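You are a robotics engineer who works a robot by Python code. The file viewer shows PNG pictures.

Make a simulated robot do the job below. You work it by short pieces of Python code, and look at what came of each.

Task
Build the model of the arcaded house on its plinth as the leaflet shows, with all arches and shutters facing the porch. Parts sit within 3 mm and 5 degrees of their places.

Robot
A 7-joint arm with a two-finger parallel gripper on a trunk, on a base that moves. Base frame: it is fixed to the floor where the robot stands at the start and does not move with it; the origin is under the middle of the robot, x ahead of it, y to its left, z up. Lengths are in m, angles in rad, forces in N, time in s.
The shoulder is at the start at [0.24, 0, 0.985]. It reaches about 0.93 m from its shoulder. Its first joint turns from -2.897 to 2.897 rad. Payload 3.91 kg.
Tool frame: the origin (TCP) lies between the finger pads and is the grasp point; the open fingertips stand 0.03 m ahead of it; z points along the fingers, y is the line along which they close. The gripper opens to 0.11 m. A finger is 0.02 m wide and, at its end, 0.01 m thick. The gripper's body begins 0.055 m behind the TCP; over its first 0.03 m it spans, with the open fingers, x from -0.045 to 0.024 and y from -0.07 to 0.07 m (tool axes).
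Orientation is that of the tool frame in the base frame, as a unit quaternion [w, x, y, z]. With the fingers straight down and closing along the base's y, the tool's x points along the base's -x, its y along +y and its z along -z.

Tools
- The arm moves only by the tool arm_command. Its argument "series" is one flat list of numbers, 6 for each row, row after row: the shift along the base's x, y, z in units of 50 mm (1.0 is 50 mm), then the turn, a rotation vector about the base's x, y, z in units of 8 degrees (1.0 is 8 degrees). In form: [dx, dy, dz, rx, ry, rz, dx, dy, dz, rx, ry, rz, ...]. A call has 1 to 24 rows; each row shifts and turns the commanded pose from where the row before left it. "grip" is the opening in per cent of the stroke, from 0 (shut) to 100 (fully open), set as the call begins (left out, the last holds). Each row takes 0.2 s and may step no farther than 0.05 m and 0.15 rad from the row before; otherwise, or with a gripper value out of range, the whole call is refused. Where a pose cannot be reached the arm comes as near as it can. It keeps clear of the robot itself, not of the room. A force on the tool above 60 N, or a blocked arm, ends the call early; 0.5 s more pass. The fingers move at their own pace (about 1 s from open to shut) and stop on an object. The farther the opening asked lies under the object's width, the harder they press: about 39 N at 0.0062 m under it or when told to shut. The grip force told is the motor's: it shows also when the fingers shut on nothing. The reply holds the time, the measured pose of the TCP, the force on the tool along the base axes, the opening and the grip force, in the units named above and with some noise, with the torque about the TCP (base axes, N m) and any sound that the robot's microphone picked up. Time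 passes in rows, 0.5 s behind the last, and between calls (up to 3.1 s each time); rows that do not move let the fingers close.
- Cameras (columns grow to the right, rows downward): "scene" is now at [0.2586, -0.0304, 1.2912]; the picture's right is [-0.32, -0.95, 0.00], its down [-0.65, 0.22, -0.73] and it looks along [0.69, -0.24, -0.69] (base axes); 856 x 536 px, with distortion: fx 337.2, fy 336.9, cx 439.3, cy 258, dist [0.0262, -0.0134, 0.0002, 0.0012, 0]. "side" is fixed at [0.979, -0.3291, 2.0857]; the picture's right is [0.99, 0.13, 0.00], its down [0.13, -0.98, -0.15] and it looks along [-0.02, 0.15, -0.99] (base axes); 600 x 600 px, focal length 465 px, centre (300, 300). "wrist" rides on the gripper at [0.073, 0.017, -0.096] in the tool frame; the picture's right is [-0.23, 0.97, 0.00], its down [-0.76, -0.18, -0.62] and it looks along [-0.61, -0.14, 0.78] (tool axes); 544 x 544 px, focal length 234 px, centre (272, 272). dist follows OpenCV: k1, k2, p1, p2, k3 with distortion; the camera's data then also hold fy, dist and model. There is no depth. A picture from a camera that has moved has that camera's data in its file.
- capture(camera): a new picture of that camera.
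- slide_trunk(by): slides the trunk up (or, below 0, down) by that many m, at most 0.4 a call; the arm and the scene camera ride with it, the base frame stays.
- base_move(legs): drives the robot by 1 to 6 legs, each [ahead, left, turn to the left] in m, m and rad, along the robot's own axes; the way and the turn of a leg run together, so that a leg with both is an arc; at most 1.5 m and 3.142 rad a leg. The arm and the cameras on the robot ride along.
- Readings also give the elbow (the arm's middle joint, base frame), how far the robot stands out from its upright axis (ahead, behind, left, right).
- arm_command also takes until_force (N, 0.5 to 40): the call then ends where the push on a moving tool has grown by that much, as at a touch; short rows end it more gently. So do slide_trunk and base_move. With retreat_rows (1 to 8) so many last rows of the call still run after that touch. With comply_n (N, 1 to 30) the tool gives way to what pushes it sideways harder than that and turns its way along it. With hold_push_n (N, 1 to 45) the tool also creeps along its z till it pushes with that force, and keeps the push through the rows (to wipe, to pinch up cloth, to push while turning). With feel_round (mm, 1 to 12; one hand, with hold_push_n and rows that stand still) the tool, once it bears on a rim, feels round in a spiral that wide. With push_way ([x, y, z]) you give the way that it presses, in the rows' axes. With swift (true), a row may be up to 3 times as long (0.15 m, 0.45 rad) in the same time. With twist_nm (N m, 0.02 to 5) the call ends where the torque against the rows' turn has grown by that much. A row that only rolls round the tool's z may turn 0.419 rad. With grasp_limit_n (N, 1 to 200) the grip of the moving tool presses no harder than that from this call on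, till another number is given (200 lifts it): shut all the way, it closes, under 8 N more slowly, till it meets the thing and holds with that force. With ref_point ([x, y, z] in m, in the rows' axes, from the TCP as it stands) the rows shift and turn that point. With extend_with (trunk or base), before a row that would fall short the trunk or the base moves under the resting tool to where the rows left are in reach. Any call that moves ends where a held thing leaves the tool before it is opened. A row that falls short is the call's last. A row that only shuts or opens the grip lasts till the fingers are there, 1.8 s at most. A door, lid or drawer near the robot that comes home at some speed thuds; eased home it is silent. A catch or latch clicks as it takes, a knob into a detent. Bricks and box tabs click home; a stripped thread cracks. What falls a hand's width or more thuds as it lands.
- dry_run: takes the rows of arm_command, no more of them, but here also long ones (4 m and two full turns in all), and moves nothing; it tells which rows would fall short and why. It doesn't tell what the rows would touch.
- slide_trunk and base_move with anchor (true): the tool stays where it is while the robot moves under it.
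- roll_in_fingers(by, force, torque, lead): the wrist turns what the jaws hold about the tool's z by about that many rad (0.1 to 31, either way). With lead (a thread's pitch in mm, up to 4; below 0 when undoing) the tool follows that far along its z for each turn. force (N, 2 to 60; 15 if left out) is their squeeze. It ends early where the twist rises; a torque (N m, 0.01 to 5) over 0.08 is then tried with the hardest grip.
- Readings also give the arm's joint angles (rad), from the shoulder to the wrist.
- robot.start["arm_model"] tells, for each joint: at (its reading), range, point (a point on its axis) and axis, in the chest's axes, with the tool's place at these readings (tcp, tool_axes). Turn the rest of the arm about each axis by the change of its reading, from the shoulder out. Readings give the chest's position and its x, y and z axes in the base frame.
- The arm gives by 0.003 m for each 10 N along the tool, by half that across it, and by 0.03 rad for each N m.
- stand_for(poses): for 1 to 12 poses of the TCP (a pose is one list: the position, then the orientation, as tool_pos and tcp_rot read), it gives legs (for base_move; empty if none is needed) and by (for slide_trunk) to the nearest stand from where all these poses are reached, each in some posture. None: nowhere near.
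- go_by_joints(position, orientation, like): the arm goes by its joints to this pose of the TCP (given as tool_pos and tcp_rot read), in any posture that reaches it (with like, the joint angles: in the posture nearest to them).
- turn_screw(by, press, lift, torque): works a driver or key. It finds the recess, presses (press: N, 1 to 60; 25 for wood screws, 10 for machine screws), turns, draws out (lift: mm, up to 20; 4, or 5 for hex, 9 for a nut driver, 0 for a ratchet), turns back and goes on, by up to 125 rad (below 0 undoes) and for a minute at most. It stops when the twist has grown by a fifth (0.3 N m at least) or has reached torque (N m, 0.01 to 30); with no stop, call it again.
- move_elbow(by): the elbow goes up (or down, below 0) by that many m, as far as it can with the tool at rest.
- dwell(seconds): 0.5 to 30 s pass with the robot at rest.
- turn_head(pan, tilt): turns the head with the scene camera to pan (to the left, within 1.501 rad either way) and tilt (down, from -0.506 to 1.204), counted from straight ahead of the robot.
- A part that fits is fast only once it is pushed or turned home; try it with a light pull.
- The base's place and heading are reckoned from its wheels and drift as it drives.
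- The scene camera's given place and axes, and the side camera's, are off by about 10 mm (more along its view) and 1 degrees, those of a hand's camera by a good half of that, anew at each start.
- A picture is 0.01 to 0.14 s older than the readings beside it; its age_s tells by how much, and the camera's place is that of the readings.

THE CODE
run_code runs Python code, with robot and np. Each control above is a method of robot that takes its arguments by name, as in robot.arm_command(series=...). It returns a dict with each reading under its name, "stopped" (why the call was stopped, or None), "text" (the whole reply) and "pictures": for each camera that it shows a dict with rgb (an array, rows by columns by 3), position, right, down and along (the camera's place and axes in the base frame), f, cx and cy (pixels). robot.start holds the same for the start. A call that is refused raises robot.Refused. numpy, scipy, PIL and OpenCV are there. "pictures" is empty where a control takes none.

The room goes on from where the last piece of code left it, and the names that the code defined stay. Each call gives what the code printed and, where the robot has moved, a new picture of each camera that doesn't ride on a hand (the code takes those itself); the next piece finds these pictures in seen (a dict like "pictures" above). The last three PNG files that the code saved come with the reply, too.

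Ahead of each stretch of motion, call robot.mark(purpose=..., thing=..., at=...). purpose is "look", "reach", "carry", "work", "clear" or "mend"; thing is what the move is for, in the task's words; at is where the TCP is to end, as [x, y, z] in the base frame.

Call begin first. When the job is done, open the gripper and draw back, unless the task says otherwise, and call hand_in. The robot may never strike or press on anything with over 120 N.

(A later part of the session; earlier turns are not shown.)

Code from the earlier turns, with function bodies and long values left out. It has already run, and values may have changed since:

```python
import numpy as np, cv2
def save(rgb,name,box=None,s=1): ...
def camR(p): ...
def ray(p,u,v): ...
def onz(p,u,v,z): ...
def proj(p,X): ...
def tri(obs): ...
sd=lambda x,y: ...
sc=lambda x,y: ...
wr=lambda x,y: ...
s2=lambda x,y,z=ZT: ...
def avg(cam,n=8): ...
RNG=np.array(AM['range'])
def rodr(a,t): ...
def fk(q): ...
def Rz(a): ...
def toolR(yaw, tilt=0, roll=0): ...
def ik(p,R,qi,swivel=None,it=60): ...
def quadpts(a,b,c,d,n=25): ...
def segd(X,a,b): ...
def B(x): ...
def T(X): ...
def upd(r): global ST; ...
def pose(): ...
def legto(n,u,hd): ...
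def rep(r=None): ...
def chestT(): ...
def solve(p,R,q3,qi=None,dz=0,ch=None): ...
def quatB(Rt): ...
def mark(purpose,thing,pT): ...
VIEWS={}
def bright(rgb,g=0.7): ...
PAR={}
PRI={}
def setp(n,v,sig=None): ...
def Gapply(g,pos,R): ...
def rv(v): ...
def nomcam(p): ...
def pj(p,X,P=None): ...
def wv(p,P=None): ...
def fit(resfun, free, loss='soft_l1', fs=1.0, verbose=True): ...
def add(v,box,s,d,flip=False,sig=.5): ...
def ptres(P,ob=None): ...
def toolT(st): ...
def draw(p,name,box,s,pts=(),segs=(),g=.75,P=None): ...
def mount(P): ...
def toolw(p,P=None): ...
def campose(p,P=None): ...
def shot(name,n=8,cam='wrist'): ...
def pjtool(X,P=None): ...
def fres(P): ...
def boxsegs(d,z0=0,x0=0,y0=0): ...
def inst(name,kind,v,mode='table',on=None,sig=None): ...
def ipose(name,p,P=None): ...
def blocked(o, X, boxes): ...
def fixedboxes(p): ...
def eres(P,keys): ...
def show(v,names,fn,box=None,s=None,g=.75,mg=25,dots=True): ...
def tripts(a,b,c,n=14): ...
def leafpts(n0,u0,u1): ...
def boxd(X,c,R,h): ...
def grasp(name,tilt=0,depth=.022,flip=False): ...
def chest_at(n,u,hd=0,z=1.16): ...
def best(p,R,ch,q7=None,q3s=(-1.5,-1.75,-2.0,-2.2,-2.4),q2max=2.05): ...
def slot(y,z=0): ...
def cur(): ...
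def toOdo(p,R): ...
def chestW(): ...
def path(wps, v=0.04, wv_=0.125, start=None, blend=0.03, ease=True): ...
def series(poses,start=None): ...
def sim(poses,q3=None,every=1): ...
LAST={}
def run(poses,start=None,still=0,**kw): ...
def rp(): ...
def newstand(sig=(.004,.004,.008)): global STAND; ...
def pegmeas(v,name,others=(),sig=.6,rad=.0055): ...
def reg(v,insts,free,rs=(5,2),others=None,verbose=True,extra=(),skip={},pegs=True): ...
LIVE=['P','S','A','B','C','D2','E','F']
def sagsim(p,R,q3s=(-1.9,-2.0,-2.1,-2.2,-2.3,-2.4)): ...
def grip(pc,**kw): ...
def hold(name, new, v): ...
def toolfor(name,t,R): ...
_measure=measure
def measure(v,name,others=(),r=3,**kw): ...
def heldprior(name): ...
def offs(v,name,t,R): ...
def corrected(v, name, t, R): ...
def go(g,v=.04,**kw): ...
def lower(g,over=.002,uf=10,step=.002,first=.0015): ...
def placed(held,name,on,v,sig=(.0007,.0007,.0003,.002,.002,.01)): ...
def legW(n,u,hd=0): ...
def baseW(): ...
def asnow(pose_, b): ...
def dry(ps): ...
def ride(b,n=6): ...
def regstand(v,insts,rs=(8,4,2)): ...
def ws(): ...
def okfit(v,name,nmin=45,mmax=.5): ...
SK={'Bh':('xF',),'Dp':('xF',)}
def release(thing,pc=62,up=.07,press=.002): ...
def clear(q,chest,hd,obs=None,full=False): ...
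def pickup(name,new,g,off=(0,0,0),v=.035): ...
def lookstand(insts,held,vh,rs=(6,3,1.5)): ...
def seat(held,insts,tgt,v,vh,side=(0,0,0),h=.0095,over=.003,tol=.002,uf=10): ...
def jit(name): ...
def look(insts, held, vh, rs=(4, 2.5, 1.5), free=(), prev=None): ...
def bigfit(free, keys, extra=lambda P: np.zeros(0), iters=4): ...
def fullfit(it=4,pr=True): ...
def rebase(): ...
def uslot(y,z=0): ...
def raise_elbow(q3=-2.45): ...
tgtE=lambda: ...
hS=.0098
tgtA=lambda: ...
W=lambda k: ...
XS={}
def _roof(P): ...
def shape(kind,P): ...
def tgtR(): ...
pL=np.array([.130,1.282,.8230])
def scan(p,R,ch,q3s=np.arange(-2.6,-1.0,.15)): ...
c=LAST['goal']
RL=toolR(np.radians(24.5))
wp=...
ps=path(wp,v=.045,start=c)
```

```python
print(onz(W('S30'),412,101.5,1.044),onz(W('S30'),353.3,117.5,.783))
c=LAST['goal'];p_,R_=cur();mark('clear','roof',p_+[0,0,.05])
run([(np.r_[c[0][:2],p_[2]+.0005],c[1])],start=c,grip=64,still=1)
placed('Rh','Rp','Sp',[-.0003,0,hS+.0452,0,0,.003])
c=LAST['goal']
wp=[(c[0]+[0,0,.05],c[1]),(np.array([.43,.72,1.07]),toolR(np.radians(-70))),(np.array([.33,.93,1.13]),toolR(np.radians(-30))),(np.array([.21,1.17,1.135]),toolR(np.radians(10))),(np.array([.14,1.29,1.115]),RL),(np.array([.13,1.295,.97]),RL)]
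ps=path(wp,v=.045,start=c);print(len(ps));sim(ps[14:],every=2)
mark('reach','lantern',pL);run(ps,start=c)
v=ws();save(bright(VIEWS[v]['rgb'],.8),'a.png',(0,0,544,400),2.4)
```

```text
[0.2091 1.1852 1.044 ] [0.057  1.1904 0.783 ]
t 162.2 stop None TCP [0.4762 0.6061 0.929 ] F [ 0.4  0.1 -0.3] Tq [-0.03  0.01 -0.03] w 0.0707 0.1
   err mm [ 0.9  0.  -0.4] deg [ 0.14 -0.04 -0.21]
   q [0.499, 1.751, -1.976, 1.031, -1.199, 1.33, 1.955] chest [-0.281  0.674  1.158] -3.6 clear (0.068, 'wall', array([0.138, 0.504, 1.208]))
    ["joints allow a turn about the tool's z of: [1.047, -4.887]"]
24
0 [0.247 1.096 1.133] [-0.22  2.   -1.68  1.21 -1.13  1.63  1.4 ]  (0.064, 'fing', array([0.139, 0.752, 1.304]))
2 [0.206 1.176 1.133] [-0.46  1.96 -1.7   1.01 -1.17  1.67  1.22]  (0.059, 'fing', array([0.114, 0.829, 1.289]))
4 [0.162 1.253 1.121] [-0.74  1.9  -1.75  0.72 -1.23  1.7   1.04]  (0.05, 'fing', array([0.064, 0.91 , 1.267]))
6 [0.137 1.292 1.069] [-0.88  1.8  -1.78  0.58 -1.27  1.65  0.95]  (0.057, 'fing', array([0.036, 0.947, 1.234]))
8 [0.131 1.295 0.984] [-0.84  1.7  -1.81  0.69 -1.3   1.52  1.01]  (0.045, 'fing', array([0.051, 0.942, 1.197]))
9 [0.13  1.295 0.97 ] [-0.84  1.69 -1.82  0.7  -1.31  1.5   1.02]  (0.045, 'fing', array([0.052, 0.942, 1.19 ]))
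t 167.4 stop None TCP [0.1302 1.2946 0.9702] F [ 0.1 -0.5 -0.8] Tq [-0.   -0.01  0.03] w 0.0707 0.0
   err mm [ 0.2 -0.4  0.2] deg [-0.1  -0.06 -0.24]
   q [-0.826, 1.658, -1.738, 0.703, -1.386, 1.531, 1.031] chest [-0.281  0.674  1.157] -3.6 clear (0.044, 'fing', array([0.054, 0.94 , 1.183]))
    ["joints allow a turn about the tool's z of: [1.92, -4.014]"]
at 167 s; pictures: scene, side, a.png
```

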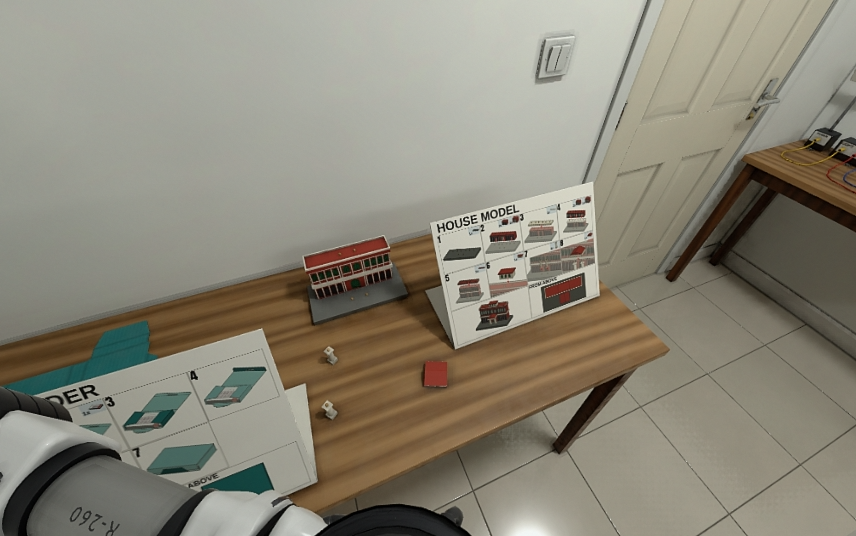

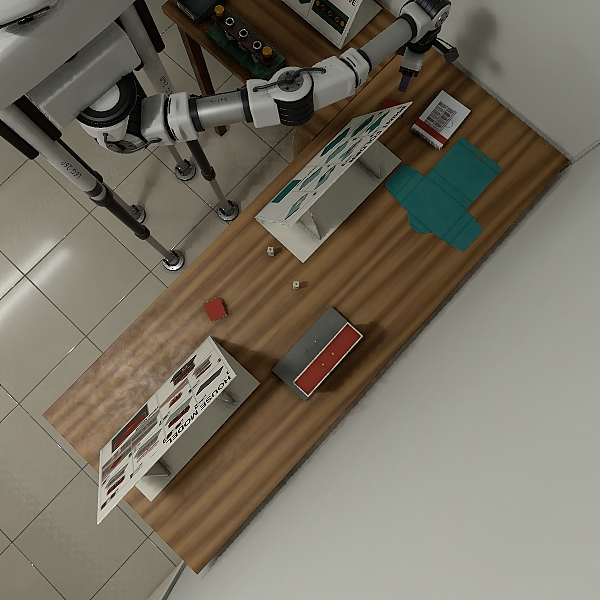

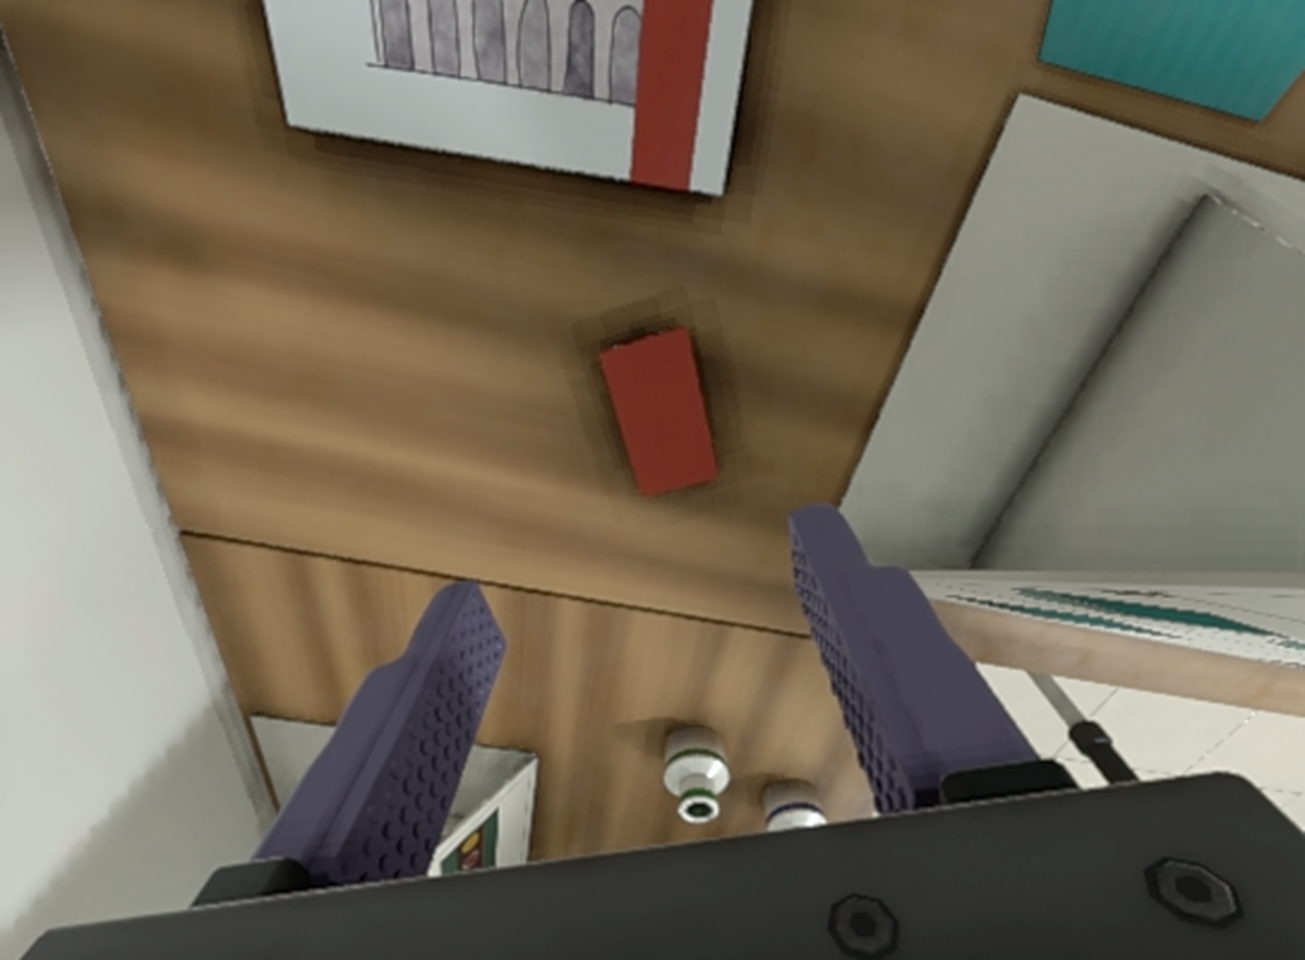

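```python
vL0=v
for z in(.80,.807,.815):
    cs=np.array([onz(W(v),a/2.4,b/2.4,z) for a,b in[(600,352),(686,326),(718,477),(643,496)]]);print(z,cs[:,:2].round(4).tolist(),cs.mean(0).round(4),[np.linalg.norm(cs[i]-cs[i-1]).round(4) for i in range(4)],np.degrees(np.arctan2(*(cs[0]-cs[3]+cs[1]-cs[2])[1::-1])))
print([onz(W(v),a/2.4,b/2.4,.781).round(4) for a,b in[(1020,95),(840,500)]],[onz(W(v),a/2.4,b/2.4,.795).round(4) for a,b in[(722,196),(290,124)]])
print(tri([(W(v),643/2.4,496/2.4),(W('C0'),111+228/20,185+580/20),(W('S30'),370+310/20,85+268/20)]))
print(tri([(W(v),718/2.4,477/2.4),(W('C0'),111+555/20,185+550/20)]))
print(tri([(W(v),600/2.4,352/2.4),(W('C0'),111+470/20,185+280/20)]))
shot('C31',cam='scene');shot('S31',cam='side')
save(bright(VIEWS['C31']['rgb'],.8),'a.png',(420,170,610,360),6)
```

```text
0.8 [[0.1508, 1.3169], [0.1663, 1.2851], [0.1103, 1.2572], [0.0949, 1.2893]] [0.1306 1.2871 0.8   ] [np.float64(0.0624), np.float64(0.0354), np.float64(0.0625), np.float64(0.0356)] 26.380370264300776
0.807 [[0.1521, 1.3166], [0.1671, 1.2856], [0.1127, 1.2585], [0.0977, 1.2897]] [0.1324 1.2876 0.807 ] [np.float64(0.0607), np.float64(0.0344), np.float64(0.0608), np.float64(0.0346)] 26.38037026430069
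0.815 [[0.1536, 1.3161], [0.1681, 1.2861], [0.1154, 1.26], [0.101, 1.2901]] [0.1345 1.2881 0.815 ] [np.float64(0.0587), np.float64(0.0333), np.float64(0.0588), np.float64(0.0334)] 26.380370264300677
[array([0.2535, 1.1861, 0.781 ]), array([0.104 , 1.1904, 0.781 ])] [array([0.2074, 1.2811, 0.795 ]), array([0.1983, 1.4285, 0.795 ])]
(array([0.0944, 1.2893, 0.8031]), [0.0017, 0.0004, 0.0018])
(array([0.111 , 1.2579, 0.8029]), [0.0004, 0.0004])
(array([0.1515, 1.3167, 0.8033]), [0.0001, 0.0001])
at 167 s; pictures: a.png
```

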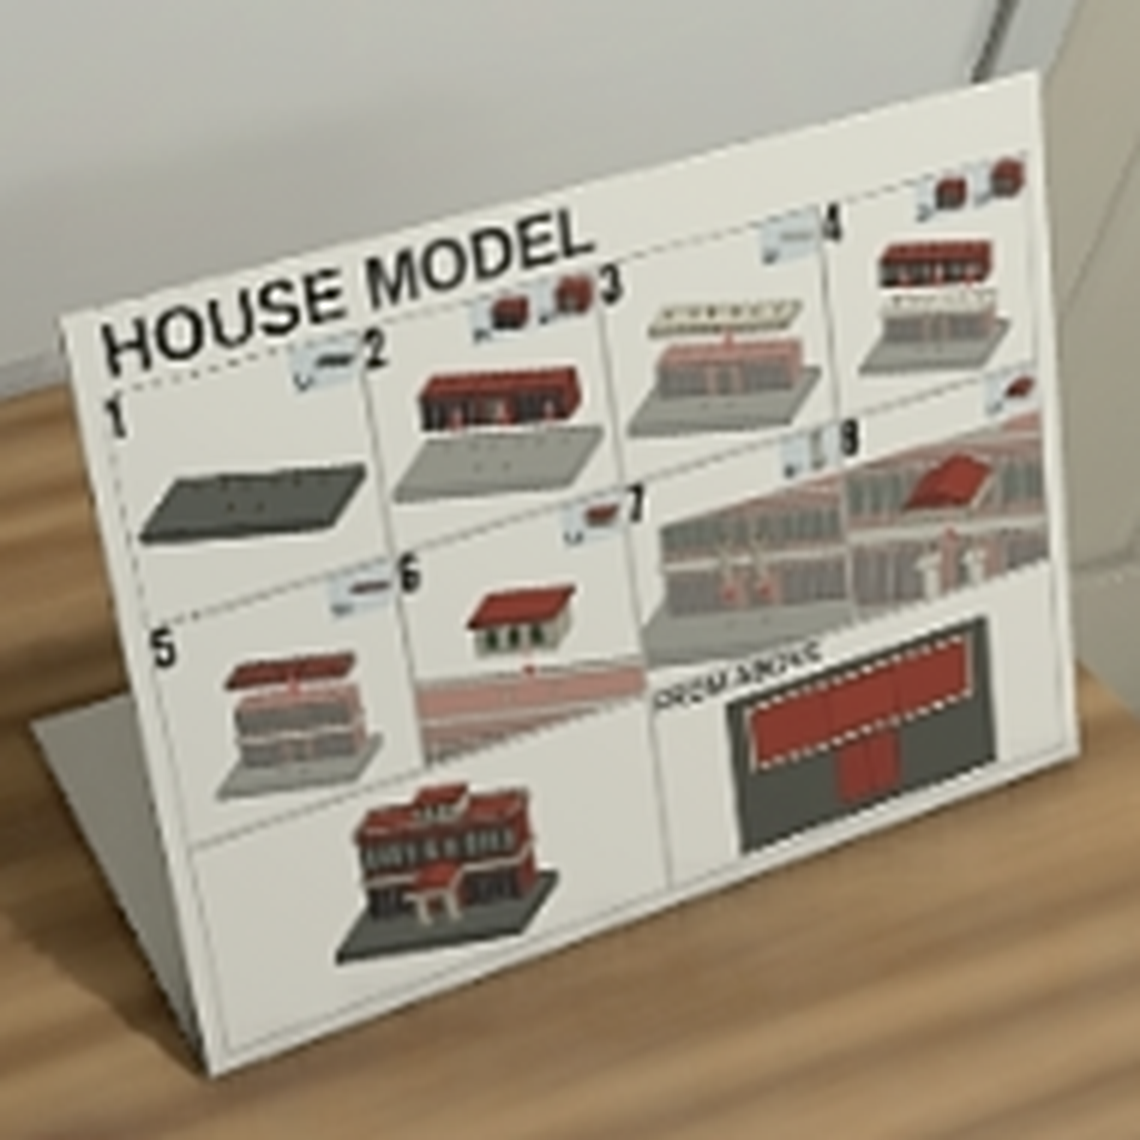

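```python
def _lant(P):
    d=P['d_lant'];x=P['lantx'] # roof plate thickness, body depth, body length
    segs=boxsegs([d[0],d[1],x[0]],z0=d[2]-x[0]);segs={k:s for k,s in segs.items() if k[0]=='t'}|{'m'+k[1]:s for k,s in segs.items() if k[0]=='b'}
    b=boxsegs([x[1],x[2],d[2]-x[0]]);segs|={k:s for k,s in b.items() if k[0]!='t'}
    return segs,{},[(np.array([0,0,d[2]-x[0]/2]),np.array([d[0],d[1],x[0]])/2),(np.array([0,0,(d[2]-x[0])/2]),np.array([x[1],x[2],d[2]-x[0]])/2)]
XS['lant']=_lant;setp('d_lant',[.035,.062,.0248],[.002,.002,.002]);setp('lantx',[.003,.029,.056],[.0007,.002,.002])
inst('L','lant',[.1314,1.2873,np.radians(116.4)]);LIVE.append('L')
SK['L']=SK['Lh']=SK['Lp']=('mF','mB','mR','mL','bF','bB','bR','bL','vFR','vFL','vBR','vBL')
reg(v,['L'],['oL',('d_lant',[0,1])],others=LIVE,rs=(2,1.5),skip=SK)
gL=grasp('L',depth=.011,flip=True);print(gL[0],np.degrees(np.arctan2(gL[1][1,0],gL[1][0,0])))
rebase();c=LAST['goal'];ps=path([(gL[0]+[0,.002,.04],gL[1])],v=.03,start=c);sim(ps+[gL],every=2)
mark('reach','lantern',gL[0]);run(ps,start=c)
v=ws();vL1=v;reg(v,['L'],['oL','d_lant','J'+v,'J'+vL0],others=LIVE,rs=(6,3,1.5),skip=SK,extra=[(vL0,'L')])
show(v,['L'],'a.png',(0,0,544,400),2.4)
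```

```text
L n 51 med 0.06;
   oL [0.1312 1.2874 2.0312] [0.001  0.0005 0.0112]
   d_lant [0.0359 0.062  0.0248] [0.0005 0.002 ]
[0.1312 1.2874 0.8223] 26.38127457078079
0 [0.13  1.294 0.962] [-0.83  1.65 -1.74  0.7  -1.39  1.52  1.03]  (0.044, 'fing', array([0.054, 0.941, 1.179]))
2 [0.131 1.292 0.916] [-0.82  1.59 -1.76  0.71 -1.41  1.46  1.02]  (0.04, 'body', array([0.057, 0.94 , 1.156]))
4 [0.131 1.29  0.87 ] [-0.83  1.52 -1.79  0.69 -1.44  1.4   0.99]  (0.026, 'body', array([0.054, 0.941, 1.132]))
6 [0.131 1.287 0.822] [-0.86  1.45 -1.8   0.63 -1.45  1.34  0.96]  (0.016, 'body', array([0.045, 0.945, 1.106]))
t 169.0 stop None TCP [0.1312 1.2897 0.8619] F [-0.  -0.1  0.8] Tq [-0.04 -0.01  0.  ] w 0.0707 0.0
   err mm [ 0.1  0.3 -0.4] deg [-0.21  0.14  0.18]
   q [-0.834, 1.51, -1.787, 0.679, -1.44, 1.389, 0.981] chest [-0.281  0.674  1.157] -3.6 clear (0.023, 'body', array([0.052, 0.942, 1.128]))
    ["joints allow a turn about the tool's z of: [1.92, -3.84]"]
  L n 75 med 0.08;
   oL [0.1311 1.2873 2.0304] [0.0014 0.0008 0.0058]
   d_lant [0.0358 0.062  0.0248] [0.0004 0.002  0.0017]
   JW61 [0.     0.0001 0.     0.0001 0.     0.    ] [0.0007 0.0006 0.0007 0.002  0.002  0.002 ]
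   JW60 [-0.     -0.0001 -0.     -0.0001  0.0001 -0.    ] [0.0007 0.0006 0.0008 0.0019 0.0019 0.002 ]
a.png box (0, 0, 544, 400) s 2.4
at 169 s; pictures: scene, side, a.png
```

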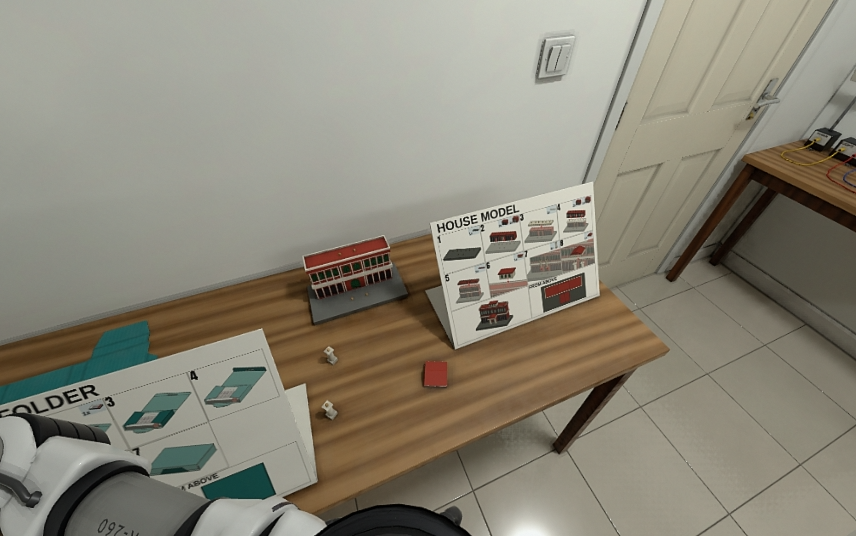

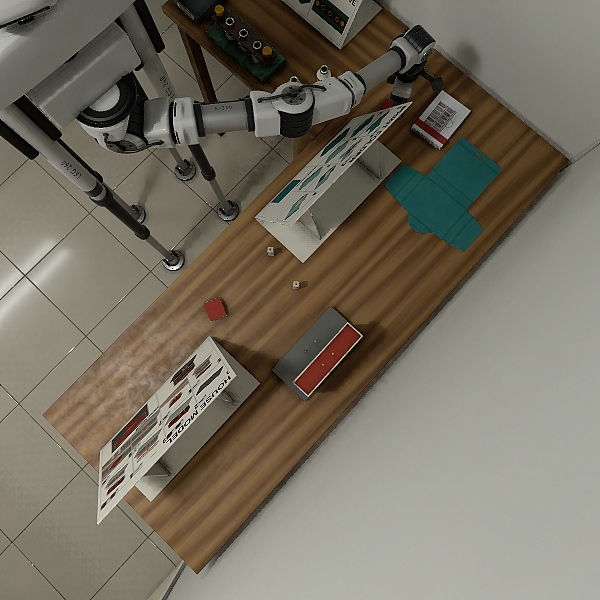

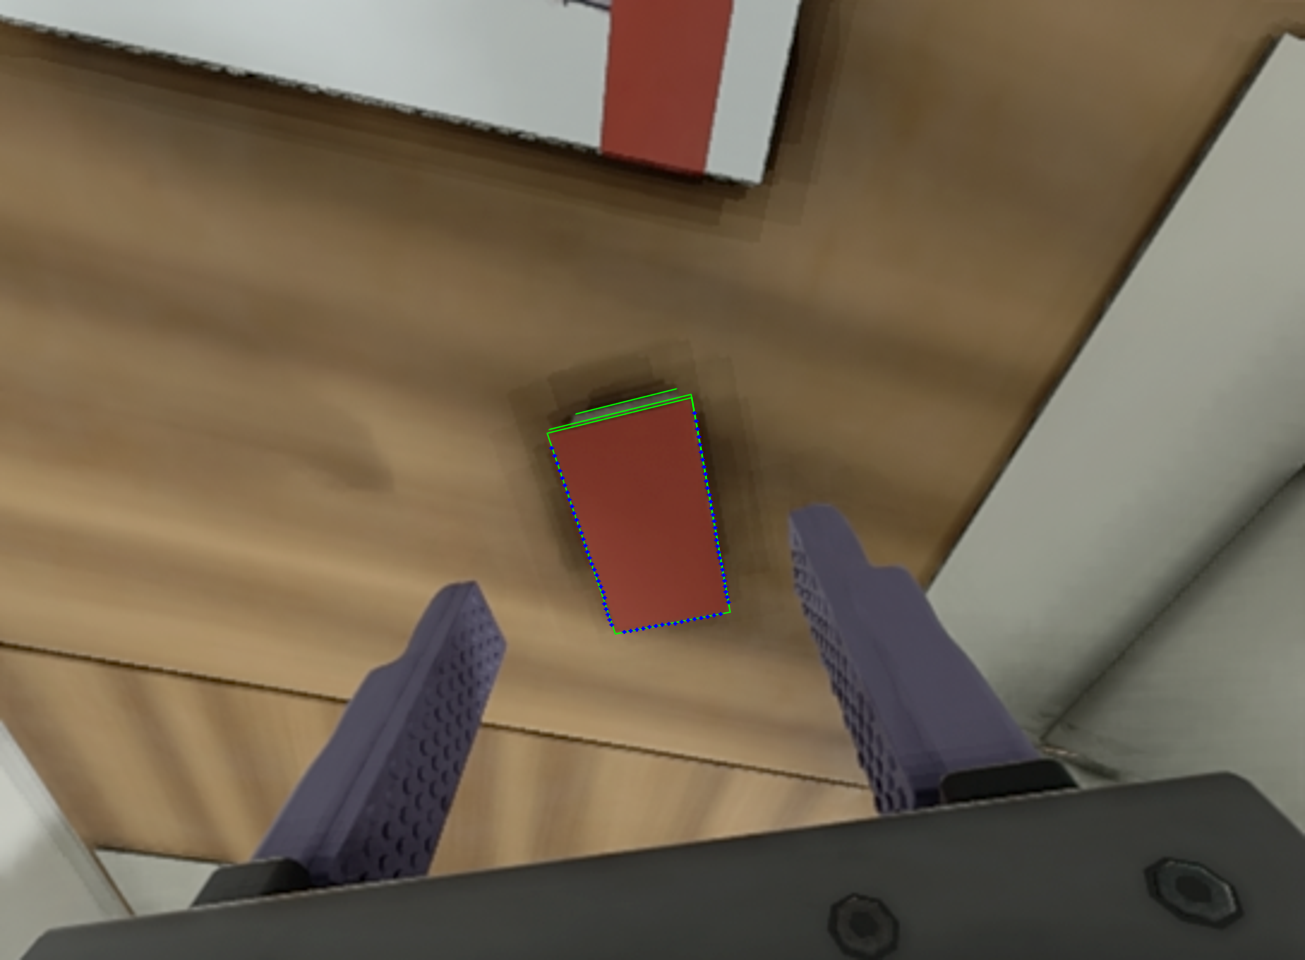

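```python
gL=grasp('L',depth=.012,flip=True);mark('reach','lantern',gL[0])
vh=[pickup('L','Lh',gL,v=.02)];v=vh[0]
show(v,['Lh'],'a.png',(180,140,360,320),7,dots=True);save(bright(VIEWS[v]['rgb'],.6),'b.png',(180,140,360,320),7)
```

```text
t 170.3 stop None TCP [0.1305 1.2879 0.8211] F [ 0.9 -0.6 -0.9] Tq [ 0.03 -0.02  0.03] w 0.0707 0.1
   err mm [-0.6  0.6 -0.2] deg [0.26 0.02 0.23]
   q [-0.848, 1.45, -1.803, 0.644, -1.457, 1.33, 0.967] chest [-0.281  0.674  1.157] -3.6 clear (0.016, 'body', array([0.047, 0.943, 1.106]))
    ["joints allow a turn about the tool's z of: [1.92, -3.84]"]
t 171.5 stop None TCP [0.1308 1.2877 0.8211] F [-0.4  0.1  0. ] Tq [-0.01  0.01 -0.03] w 0.0347 38.5
   err mm [-0.3  0.4 -0.2] deg [0.26 0.02 0.23]
   q [-0.848, 1.45, -1.803, 0.644, -1.457, 1.33, 0.967] chest [-0.281  0.674  1.157] -3.6 clear (0.015, 'body', array([0.047, 0.943, 1.106]))
    ['mean force: [0.01, 0.08, 0.04]', "joints allow a turn about the tool's z of: [1.92, -3.84]"]
pad prior [ 0.     -0.0041  0.004 ]
  Lh n 33 med 0.07;
   oLh [ 0.0002 -0.0005 -0.0428 -0.0001 -0.0035  0.004 ] [0.0003 0.0006 0.0006 0.0039 0.0058 0.0037]
a.png box (180, 140, 360, 320) s 7
at 172 s; pictures: scene, side, a.png, b.png
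```

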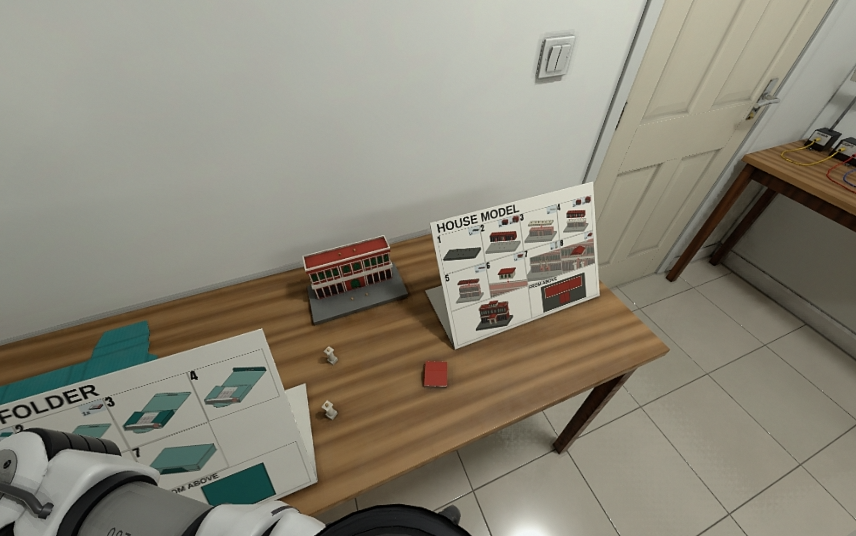

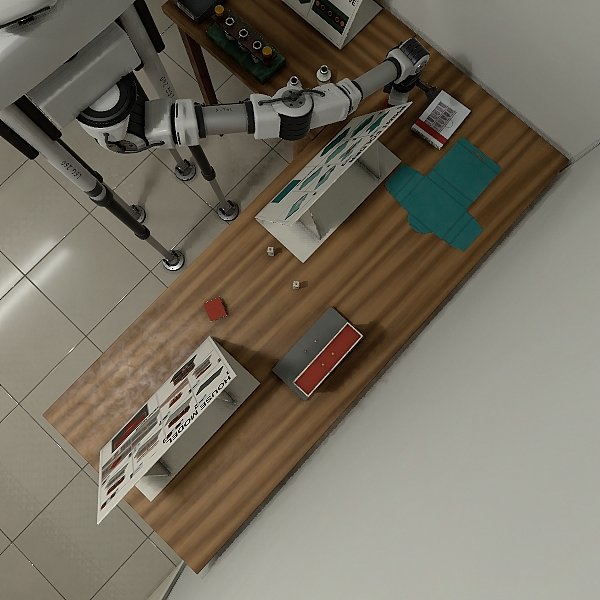

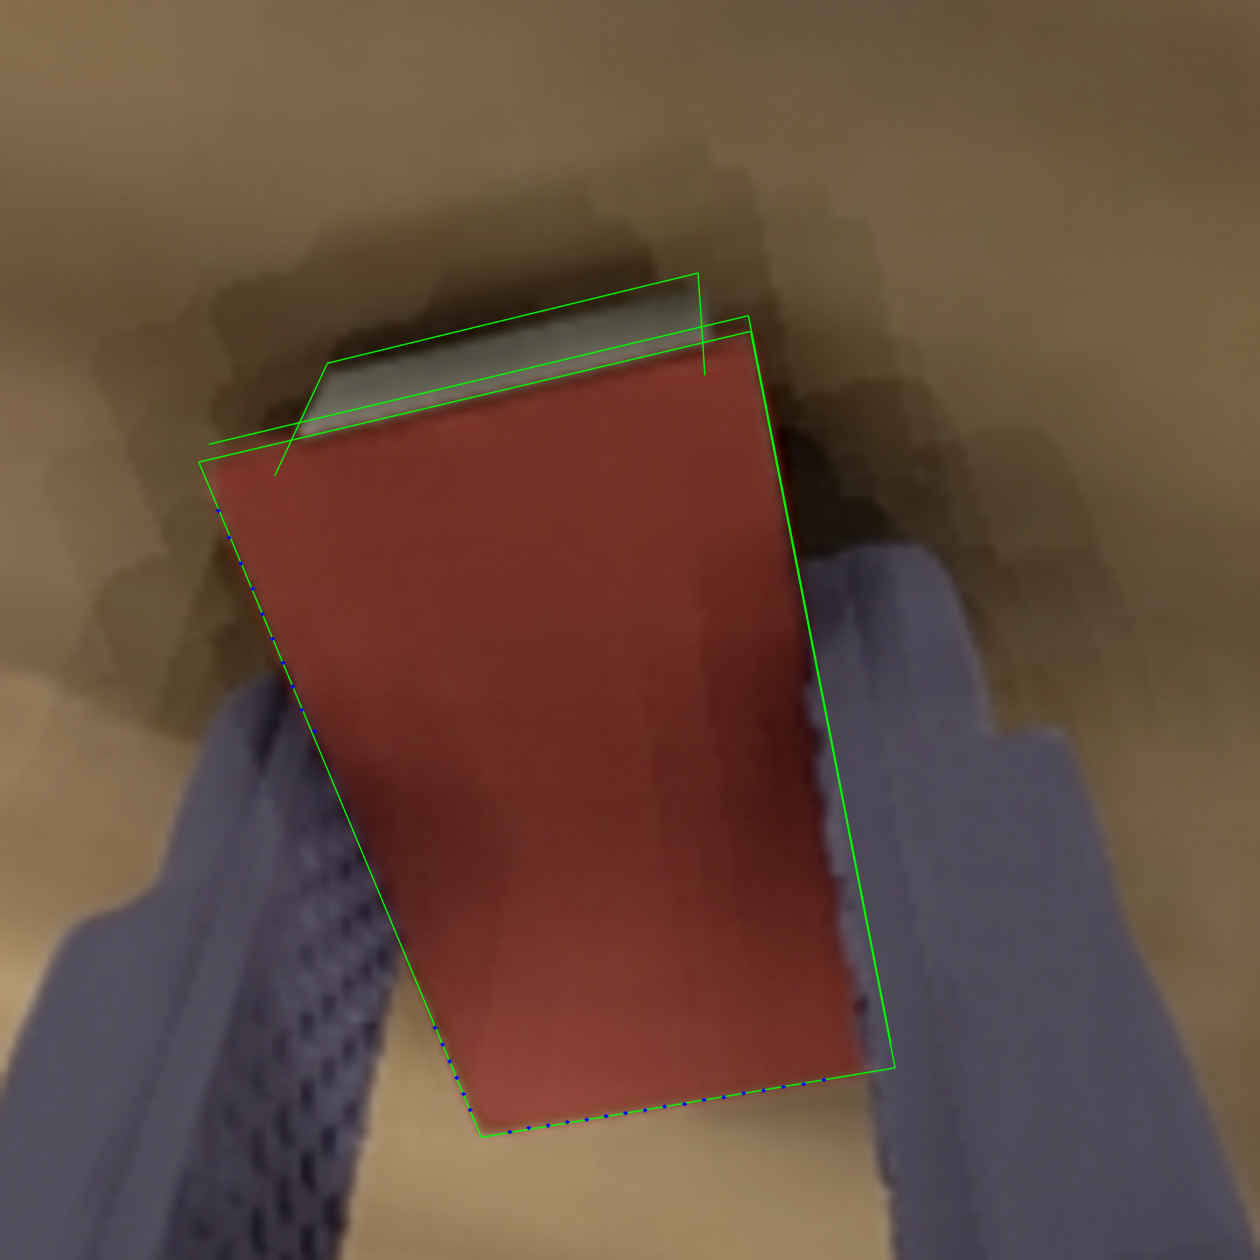

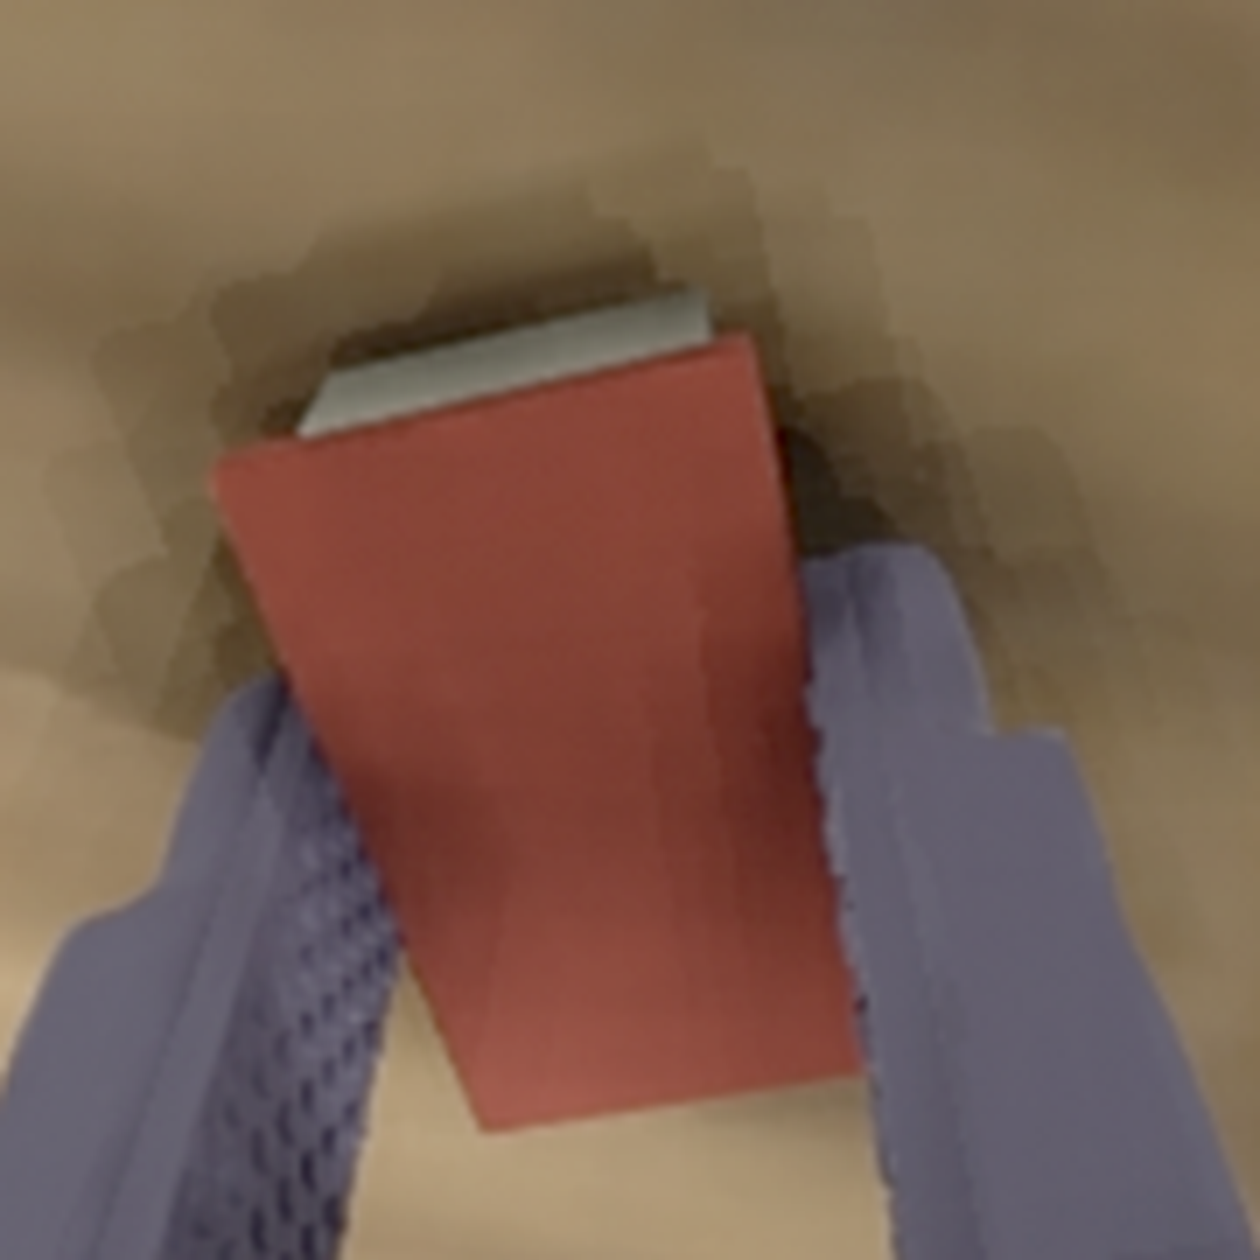

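```python
SK['L']=SK['Lh']=SK['Lp']=('tR','mF','mB','mL','bF','bB','bL','vFL','vBL')
PAR['d_lant'][1]=.0608;PAR['lantx'][2]=.0548;PAR['oLh'][1]+=.0006;PRI['oLh'][0][1]=PAR['oLh'][1]
for it in range(3):
    for vv,k in[(vL0,'L'),(vL1,'L'),(v,'Lh')]: _measure(vv,k,[],r=1.5,skip=SK['L']+(('bR','vFR','vBR') if vv!=v else ()))
    SD=fit(lambda P:eres(P,[(vL0,'L'),(vL1,'L'),(v,'Lh')]),['oL','oLh','d_lant','lantx','J'+vL0,'J'+vL1],loss='cauchy')
for k in SD: print(k,PAR[k],SD[k])
show(v,['Lh'],'a.png',(180,140,360,320),7)
def tgtL():
    t,R=ipose('Rp',None);return t+R@[0,0,PAR['roofx'][0]],R
g=toolfor('Lh',*tgtL());print(g[0],np.degrees(np.arctan2(g[1][1,0],g[1][0,0])))
rebase();c=LAST['goal']
wp=[(c[0]+[0,.004,.06],c[1]),(np.array([.132,1.297,1.02]),c[1]),(np.array([.14,1.29,1.125]),c[1]),(np.array([.21,1.17,1.145]),toolR(np.radians(10))),(np.array([.33,.93,1.135]),toolR(np.radians(-30))),(np.array([.43,.72,1.07]),toolR(np.radians(-70))),(g[0]+[0,0,.06],g[1]),(g[0]+[0,0,.022],g[1],.02)]
ps=path(wp,v=.045,start=c);print(len(ps));sim(ps,every=2);print(dry(ps))
```

```text
oL [0.1308 1.2871 2.0294] [0.0007 0.0006 0.0042]
oLh [ 0.0004  0.0005 -0.043  -0.0017 -0.0026  0.0018] [0.0002 0.0004 0.0005 0.0036 0.0054 0.0032]
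d_lant [0.0359 0.0617 0.0242] [0.0002 0.0004 0.0008]
lantx [0.0029 0.0299 0.0558] [0.0007 0.0004 0.0008]
JW60 [-0.0001 -0.0001 -0.0001 -0.0001  0.0001  0.0001] [0.0006 0.0006 0.0007 0.0019 0.0019 0.002 ]
JW61 [ 0.0001  0.0001 -0.0002  0.0001 -0.0002 -0.0001] [0.0006 0.0006 0.0006 0.002  0.002  0.002 ]
a.png box (180, 140, 360, 320) s 7
[0.4757 0.6054 0.9475] -89.87439386478952
29
0 [0.131 1.289 0.835] [-0.84  1.47 -1.8   0.66 -1.45  1.35  0.97]  (0.017, 'body', array([0.048, 0.943, 1.113]))
2 [0.131 1.293 0.916] [-0.82  1.59 -1.76  0.71 -1.42  1.45  1.  ]  (0.04, 'body', array([0.056, 0.94 , 1.156]))
4 [0.132 1.296 1.003] [-0.84  1.7  -1.72  0.66 -1.37  1.58  0.97]  (0.049, 'fing', array([0.049, 0.943, 1.198]))
6 [0.137 1.292 1.089] [-0.9   1.8  -1.69  0.52 -1.35  1.71  0.89]  (0.063, 'fing', array([0.028, 0.952, 1.236]))
8 [0.165 1.246 1.132] [-0.72  1.88 -1.65  0.73 -1.3   1.75  1.04]  (0.059, 'fing', array([0.07 , 0.905, 1.264]))
10 [0.208 1.172 1.143] [-0.45  1.92 -1.61  1.   -1.25  1.73  1.23]  (0.069, 'fing', array([0.118, 0.828, 1.281]))
12 [0.248 1.095 1.142] [-0.22  1.95 -1.58  1.2  -1.21  1.7   1.42]  (0.072, 'fing', array([0.144, 0.753, 1.289]))
14 [0.286 1.017 1.139] [-0.01  1.96 -1.57  1.31 -1.19  1.67  1.55]  (0.081, 'fing', array([0.153, 0.685, 1.295]))
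16 [0.325 0.94  1.134] [ 0.17  1.97 -1.57  1.37 -1.18  1.65  1.65]  (0.096, 'fing', array([0.15 , 0.626, 1.297]))
18 [0.36  0.866 1.115] [ 0.31  1.95 -1.6   1.38 -1.19  1.62  1.75]  (0.107, 'fing', array([0.143, 0.579, 1.29 ]))
20 [0.395 0.794 1.093] [ 0.42  1.93 -1.64  1.35 -1.21  1.58  1.84]  (0.127, 'fing', array([0.135, 0.543, 1.28 ]))
22 [0.429 0.722 1.069] [ 0.49  1.89 -1.69  1.26 -1.23  1.56  1.9 ]  (0.113, 'wall', array([0.13 , 0.518, 1.266]))
24 [0.458 0.65  1.032] [ 0.53  1.83 -1.75  1.14 -1.26  1.52  1.95]  (0.085, 'wall', array([0.128, 0.501, 1.244]))
26 [0.476 0.605 0.993] [ 0.53  1.77 -1.8   1.03 -1.29  1.48  1.97]  (0.069, 'wall', array([0.131, 0.496, 1.22 ]))
28 [0.476 0.605 0.97 ] [ 0.53  1.74 -1.81  1.04 -1.3   1.45  1.98]  (0.069, 'wall', array([0.133, 0.495, 1.208]))
every row is in reach
at 172 s; pictures: scene, side, a.png
```

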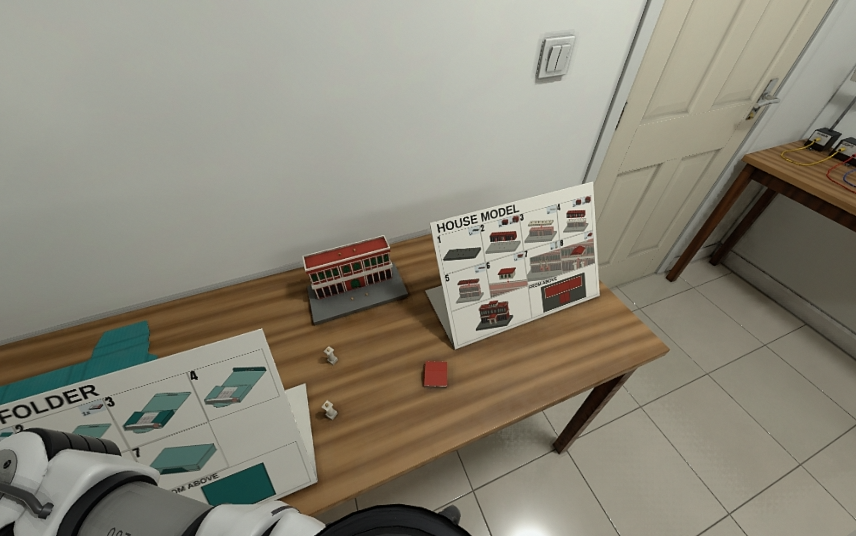

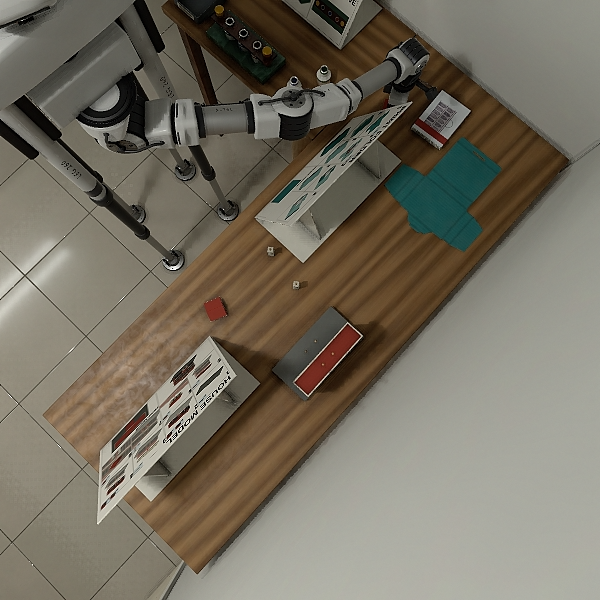

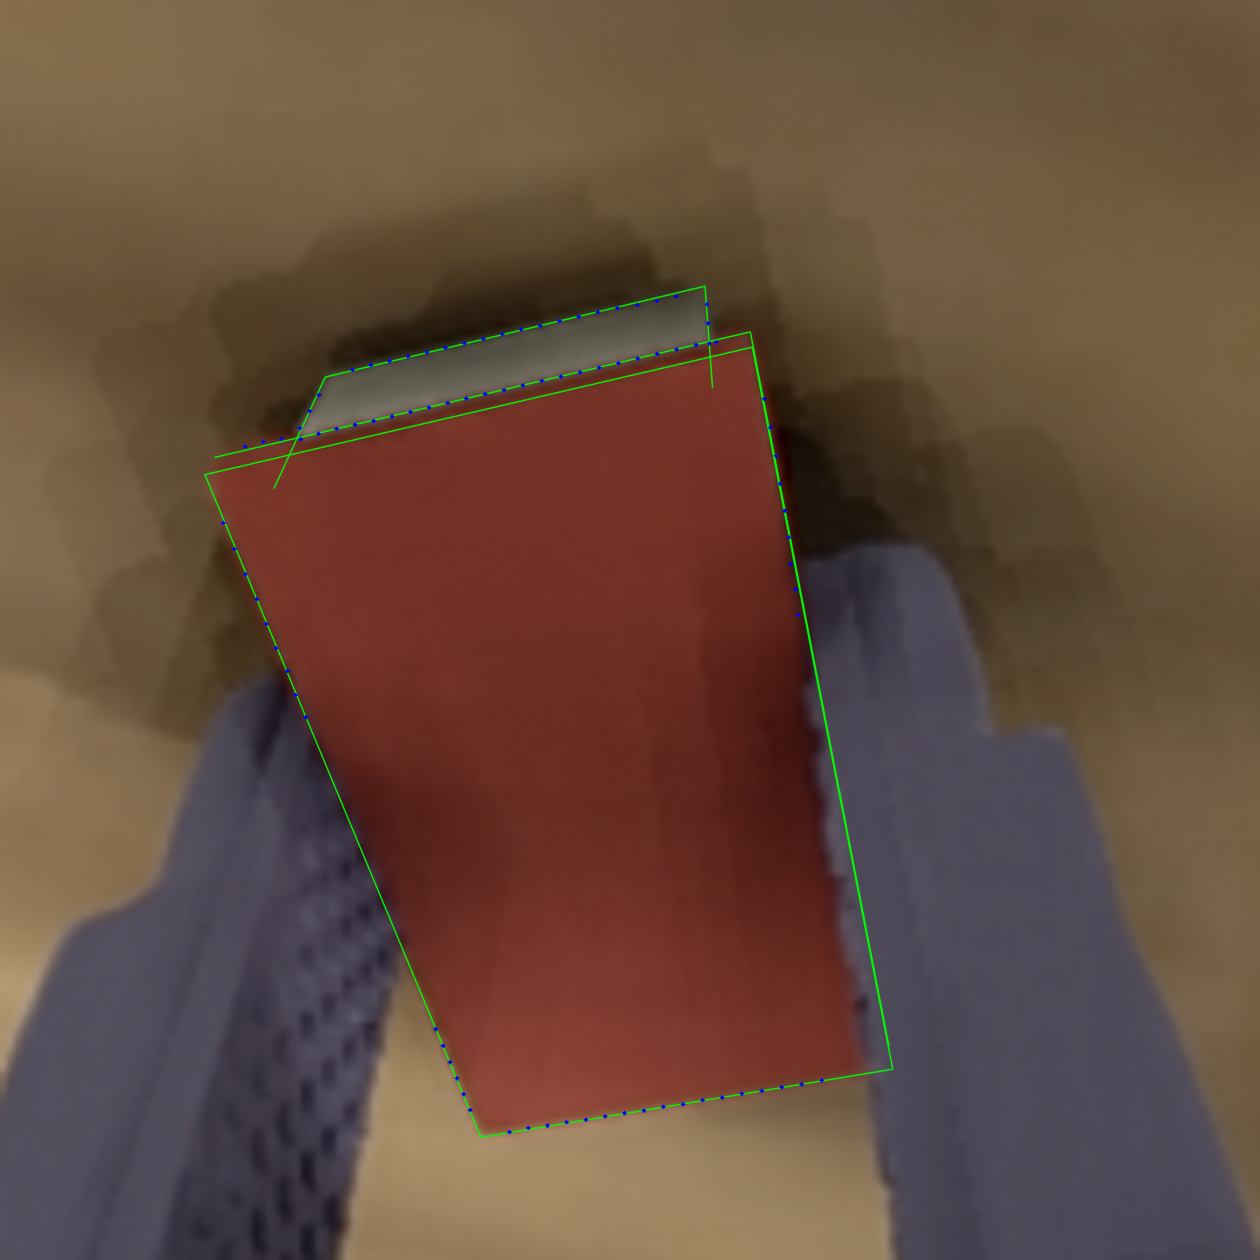

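```python
mark('carry','lantern',g[0])
wp[-1]=(g[0]+[0,0,.03],g[1],.025)
ps=path(wp,v=.047,start=c);print(len(ps));k=max(1,len(ps)-24)
run(ps[:k],start=c);run(ps[k:],start=LAST['goal'])
v=ws();VIEWS[v]['cmd']=LAST['goal']
reg(v,['P','Rp'],['J'+v,'oRp'],others=LIVE,rs=(4,2.5,1.5),skip=SK)
offs(v,'Lh',*tgtL());show(v,['P','Rp','Lh'],'a.png',(0,0,544,400),2.4)
p=shot('C32',cam='scene');save(bright(p['rgb'],.8),'b.png',(290,190,420,320),8)
```

```text
27
t 172.6 stop None TCP [0.1307 1.2923 0.923 ] F [ 0.4  0.5 -0.2] Tq [-0.03  0.04  0.02] w 0.0347 38.5
   err mm [-0.5 -0.9  0.7] deg [ 0.06 -0.1  -0.  ]
   q [-0.817, 1.595, -1.758, 0.717, -1.415, 1.463, 0.998] chest [-0.281  0.674  1.158] -3.6 clear (0.041, 'body', array([0.057, 0.94 , 1.16 ]))
    ["joints allow a turn about the tool's z of: [1.92, -4.014]"]
t 177.7 stop None TCP [0.474  0.6054 0.978 ] F [-0.2 -0.2 -0.3] Tq [0.02 0.03 0.  ] w 0.0347 38.7
   err mm [-1.7 -0.   0.5] deg [-0.29  0.25 -0.18]
   q [0.532, 1.752, -1.817, 1.038, -1.292, 1.459, 1.976] chest [-0.281  0.674  1.158] -3.6 clear (0.07, 'wall', array([0.132, 0.497, 1.214]))
    ["joints allow a turn about the tool's z of: [1.047, -4.887]"]
  P n 34 med 0.23;  Rp n 58 med 0.17;
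   JW63 [-0.0003 -0.0004  0.0007  0.0009  0.0007  0.0011] [0.0004 0.0004 0.0004 0.0017 0.0017 0.0016]
   oRp [-0.0006 -0.      0.0549 -0.0012 -0.0001  0.0041] [0.0003 0.0004 0.0003 0.0019 0.002  0.0024]
to go mm [  1.88   0.59 -31.23] deg [ 0.17 -0.29  0.18]
a.png box (0, 0, 544, 400) s 2.4
at 178 s; pictures: scene, side, a.png, b.png
```

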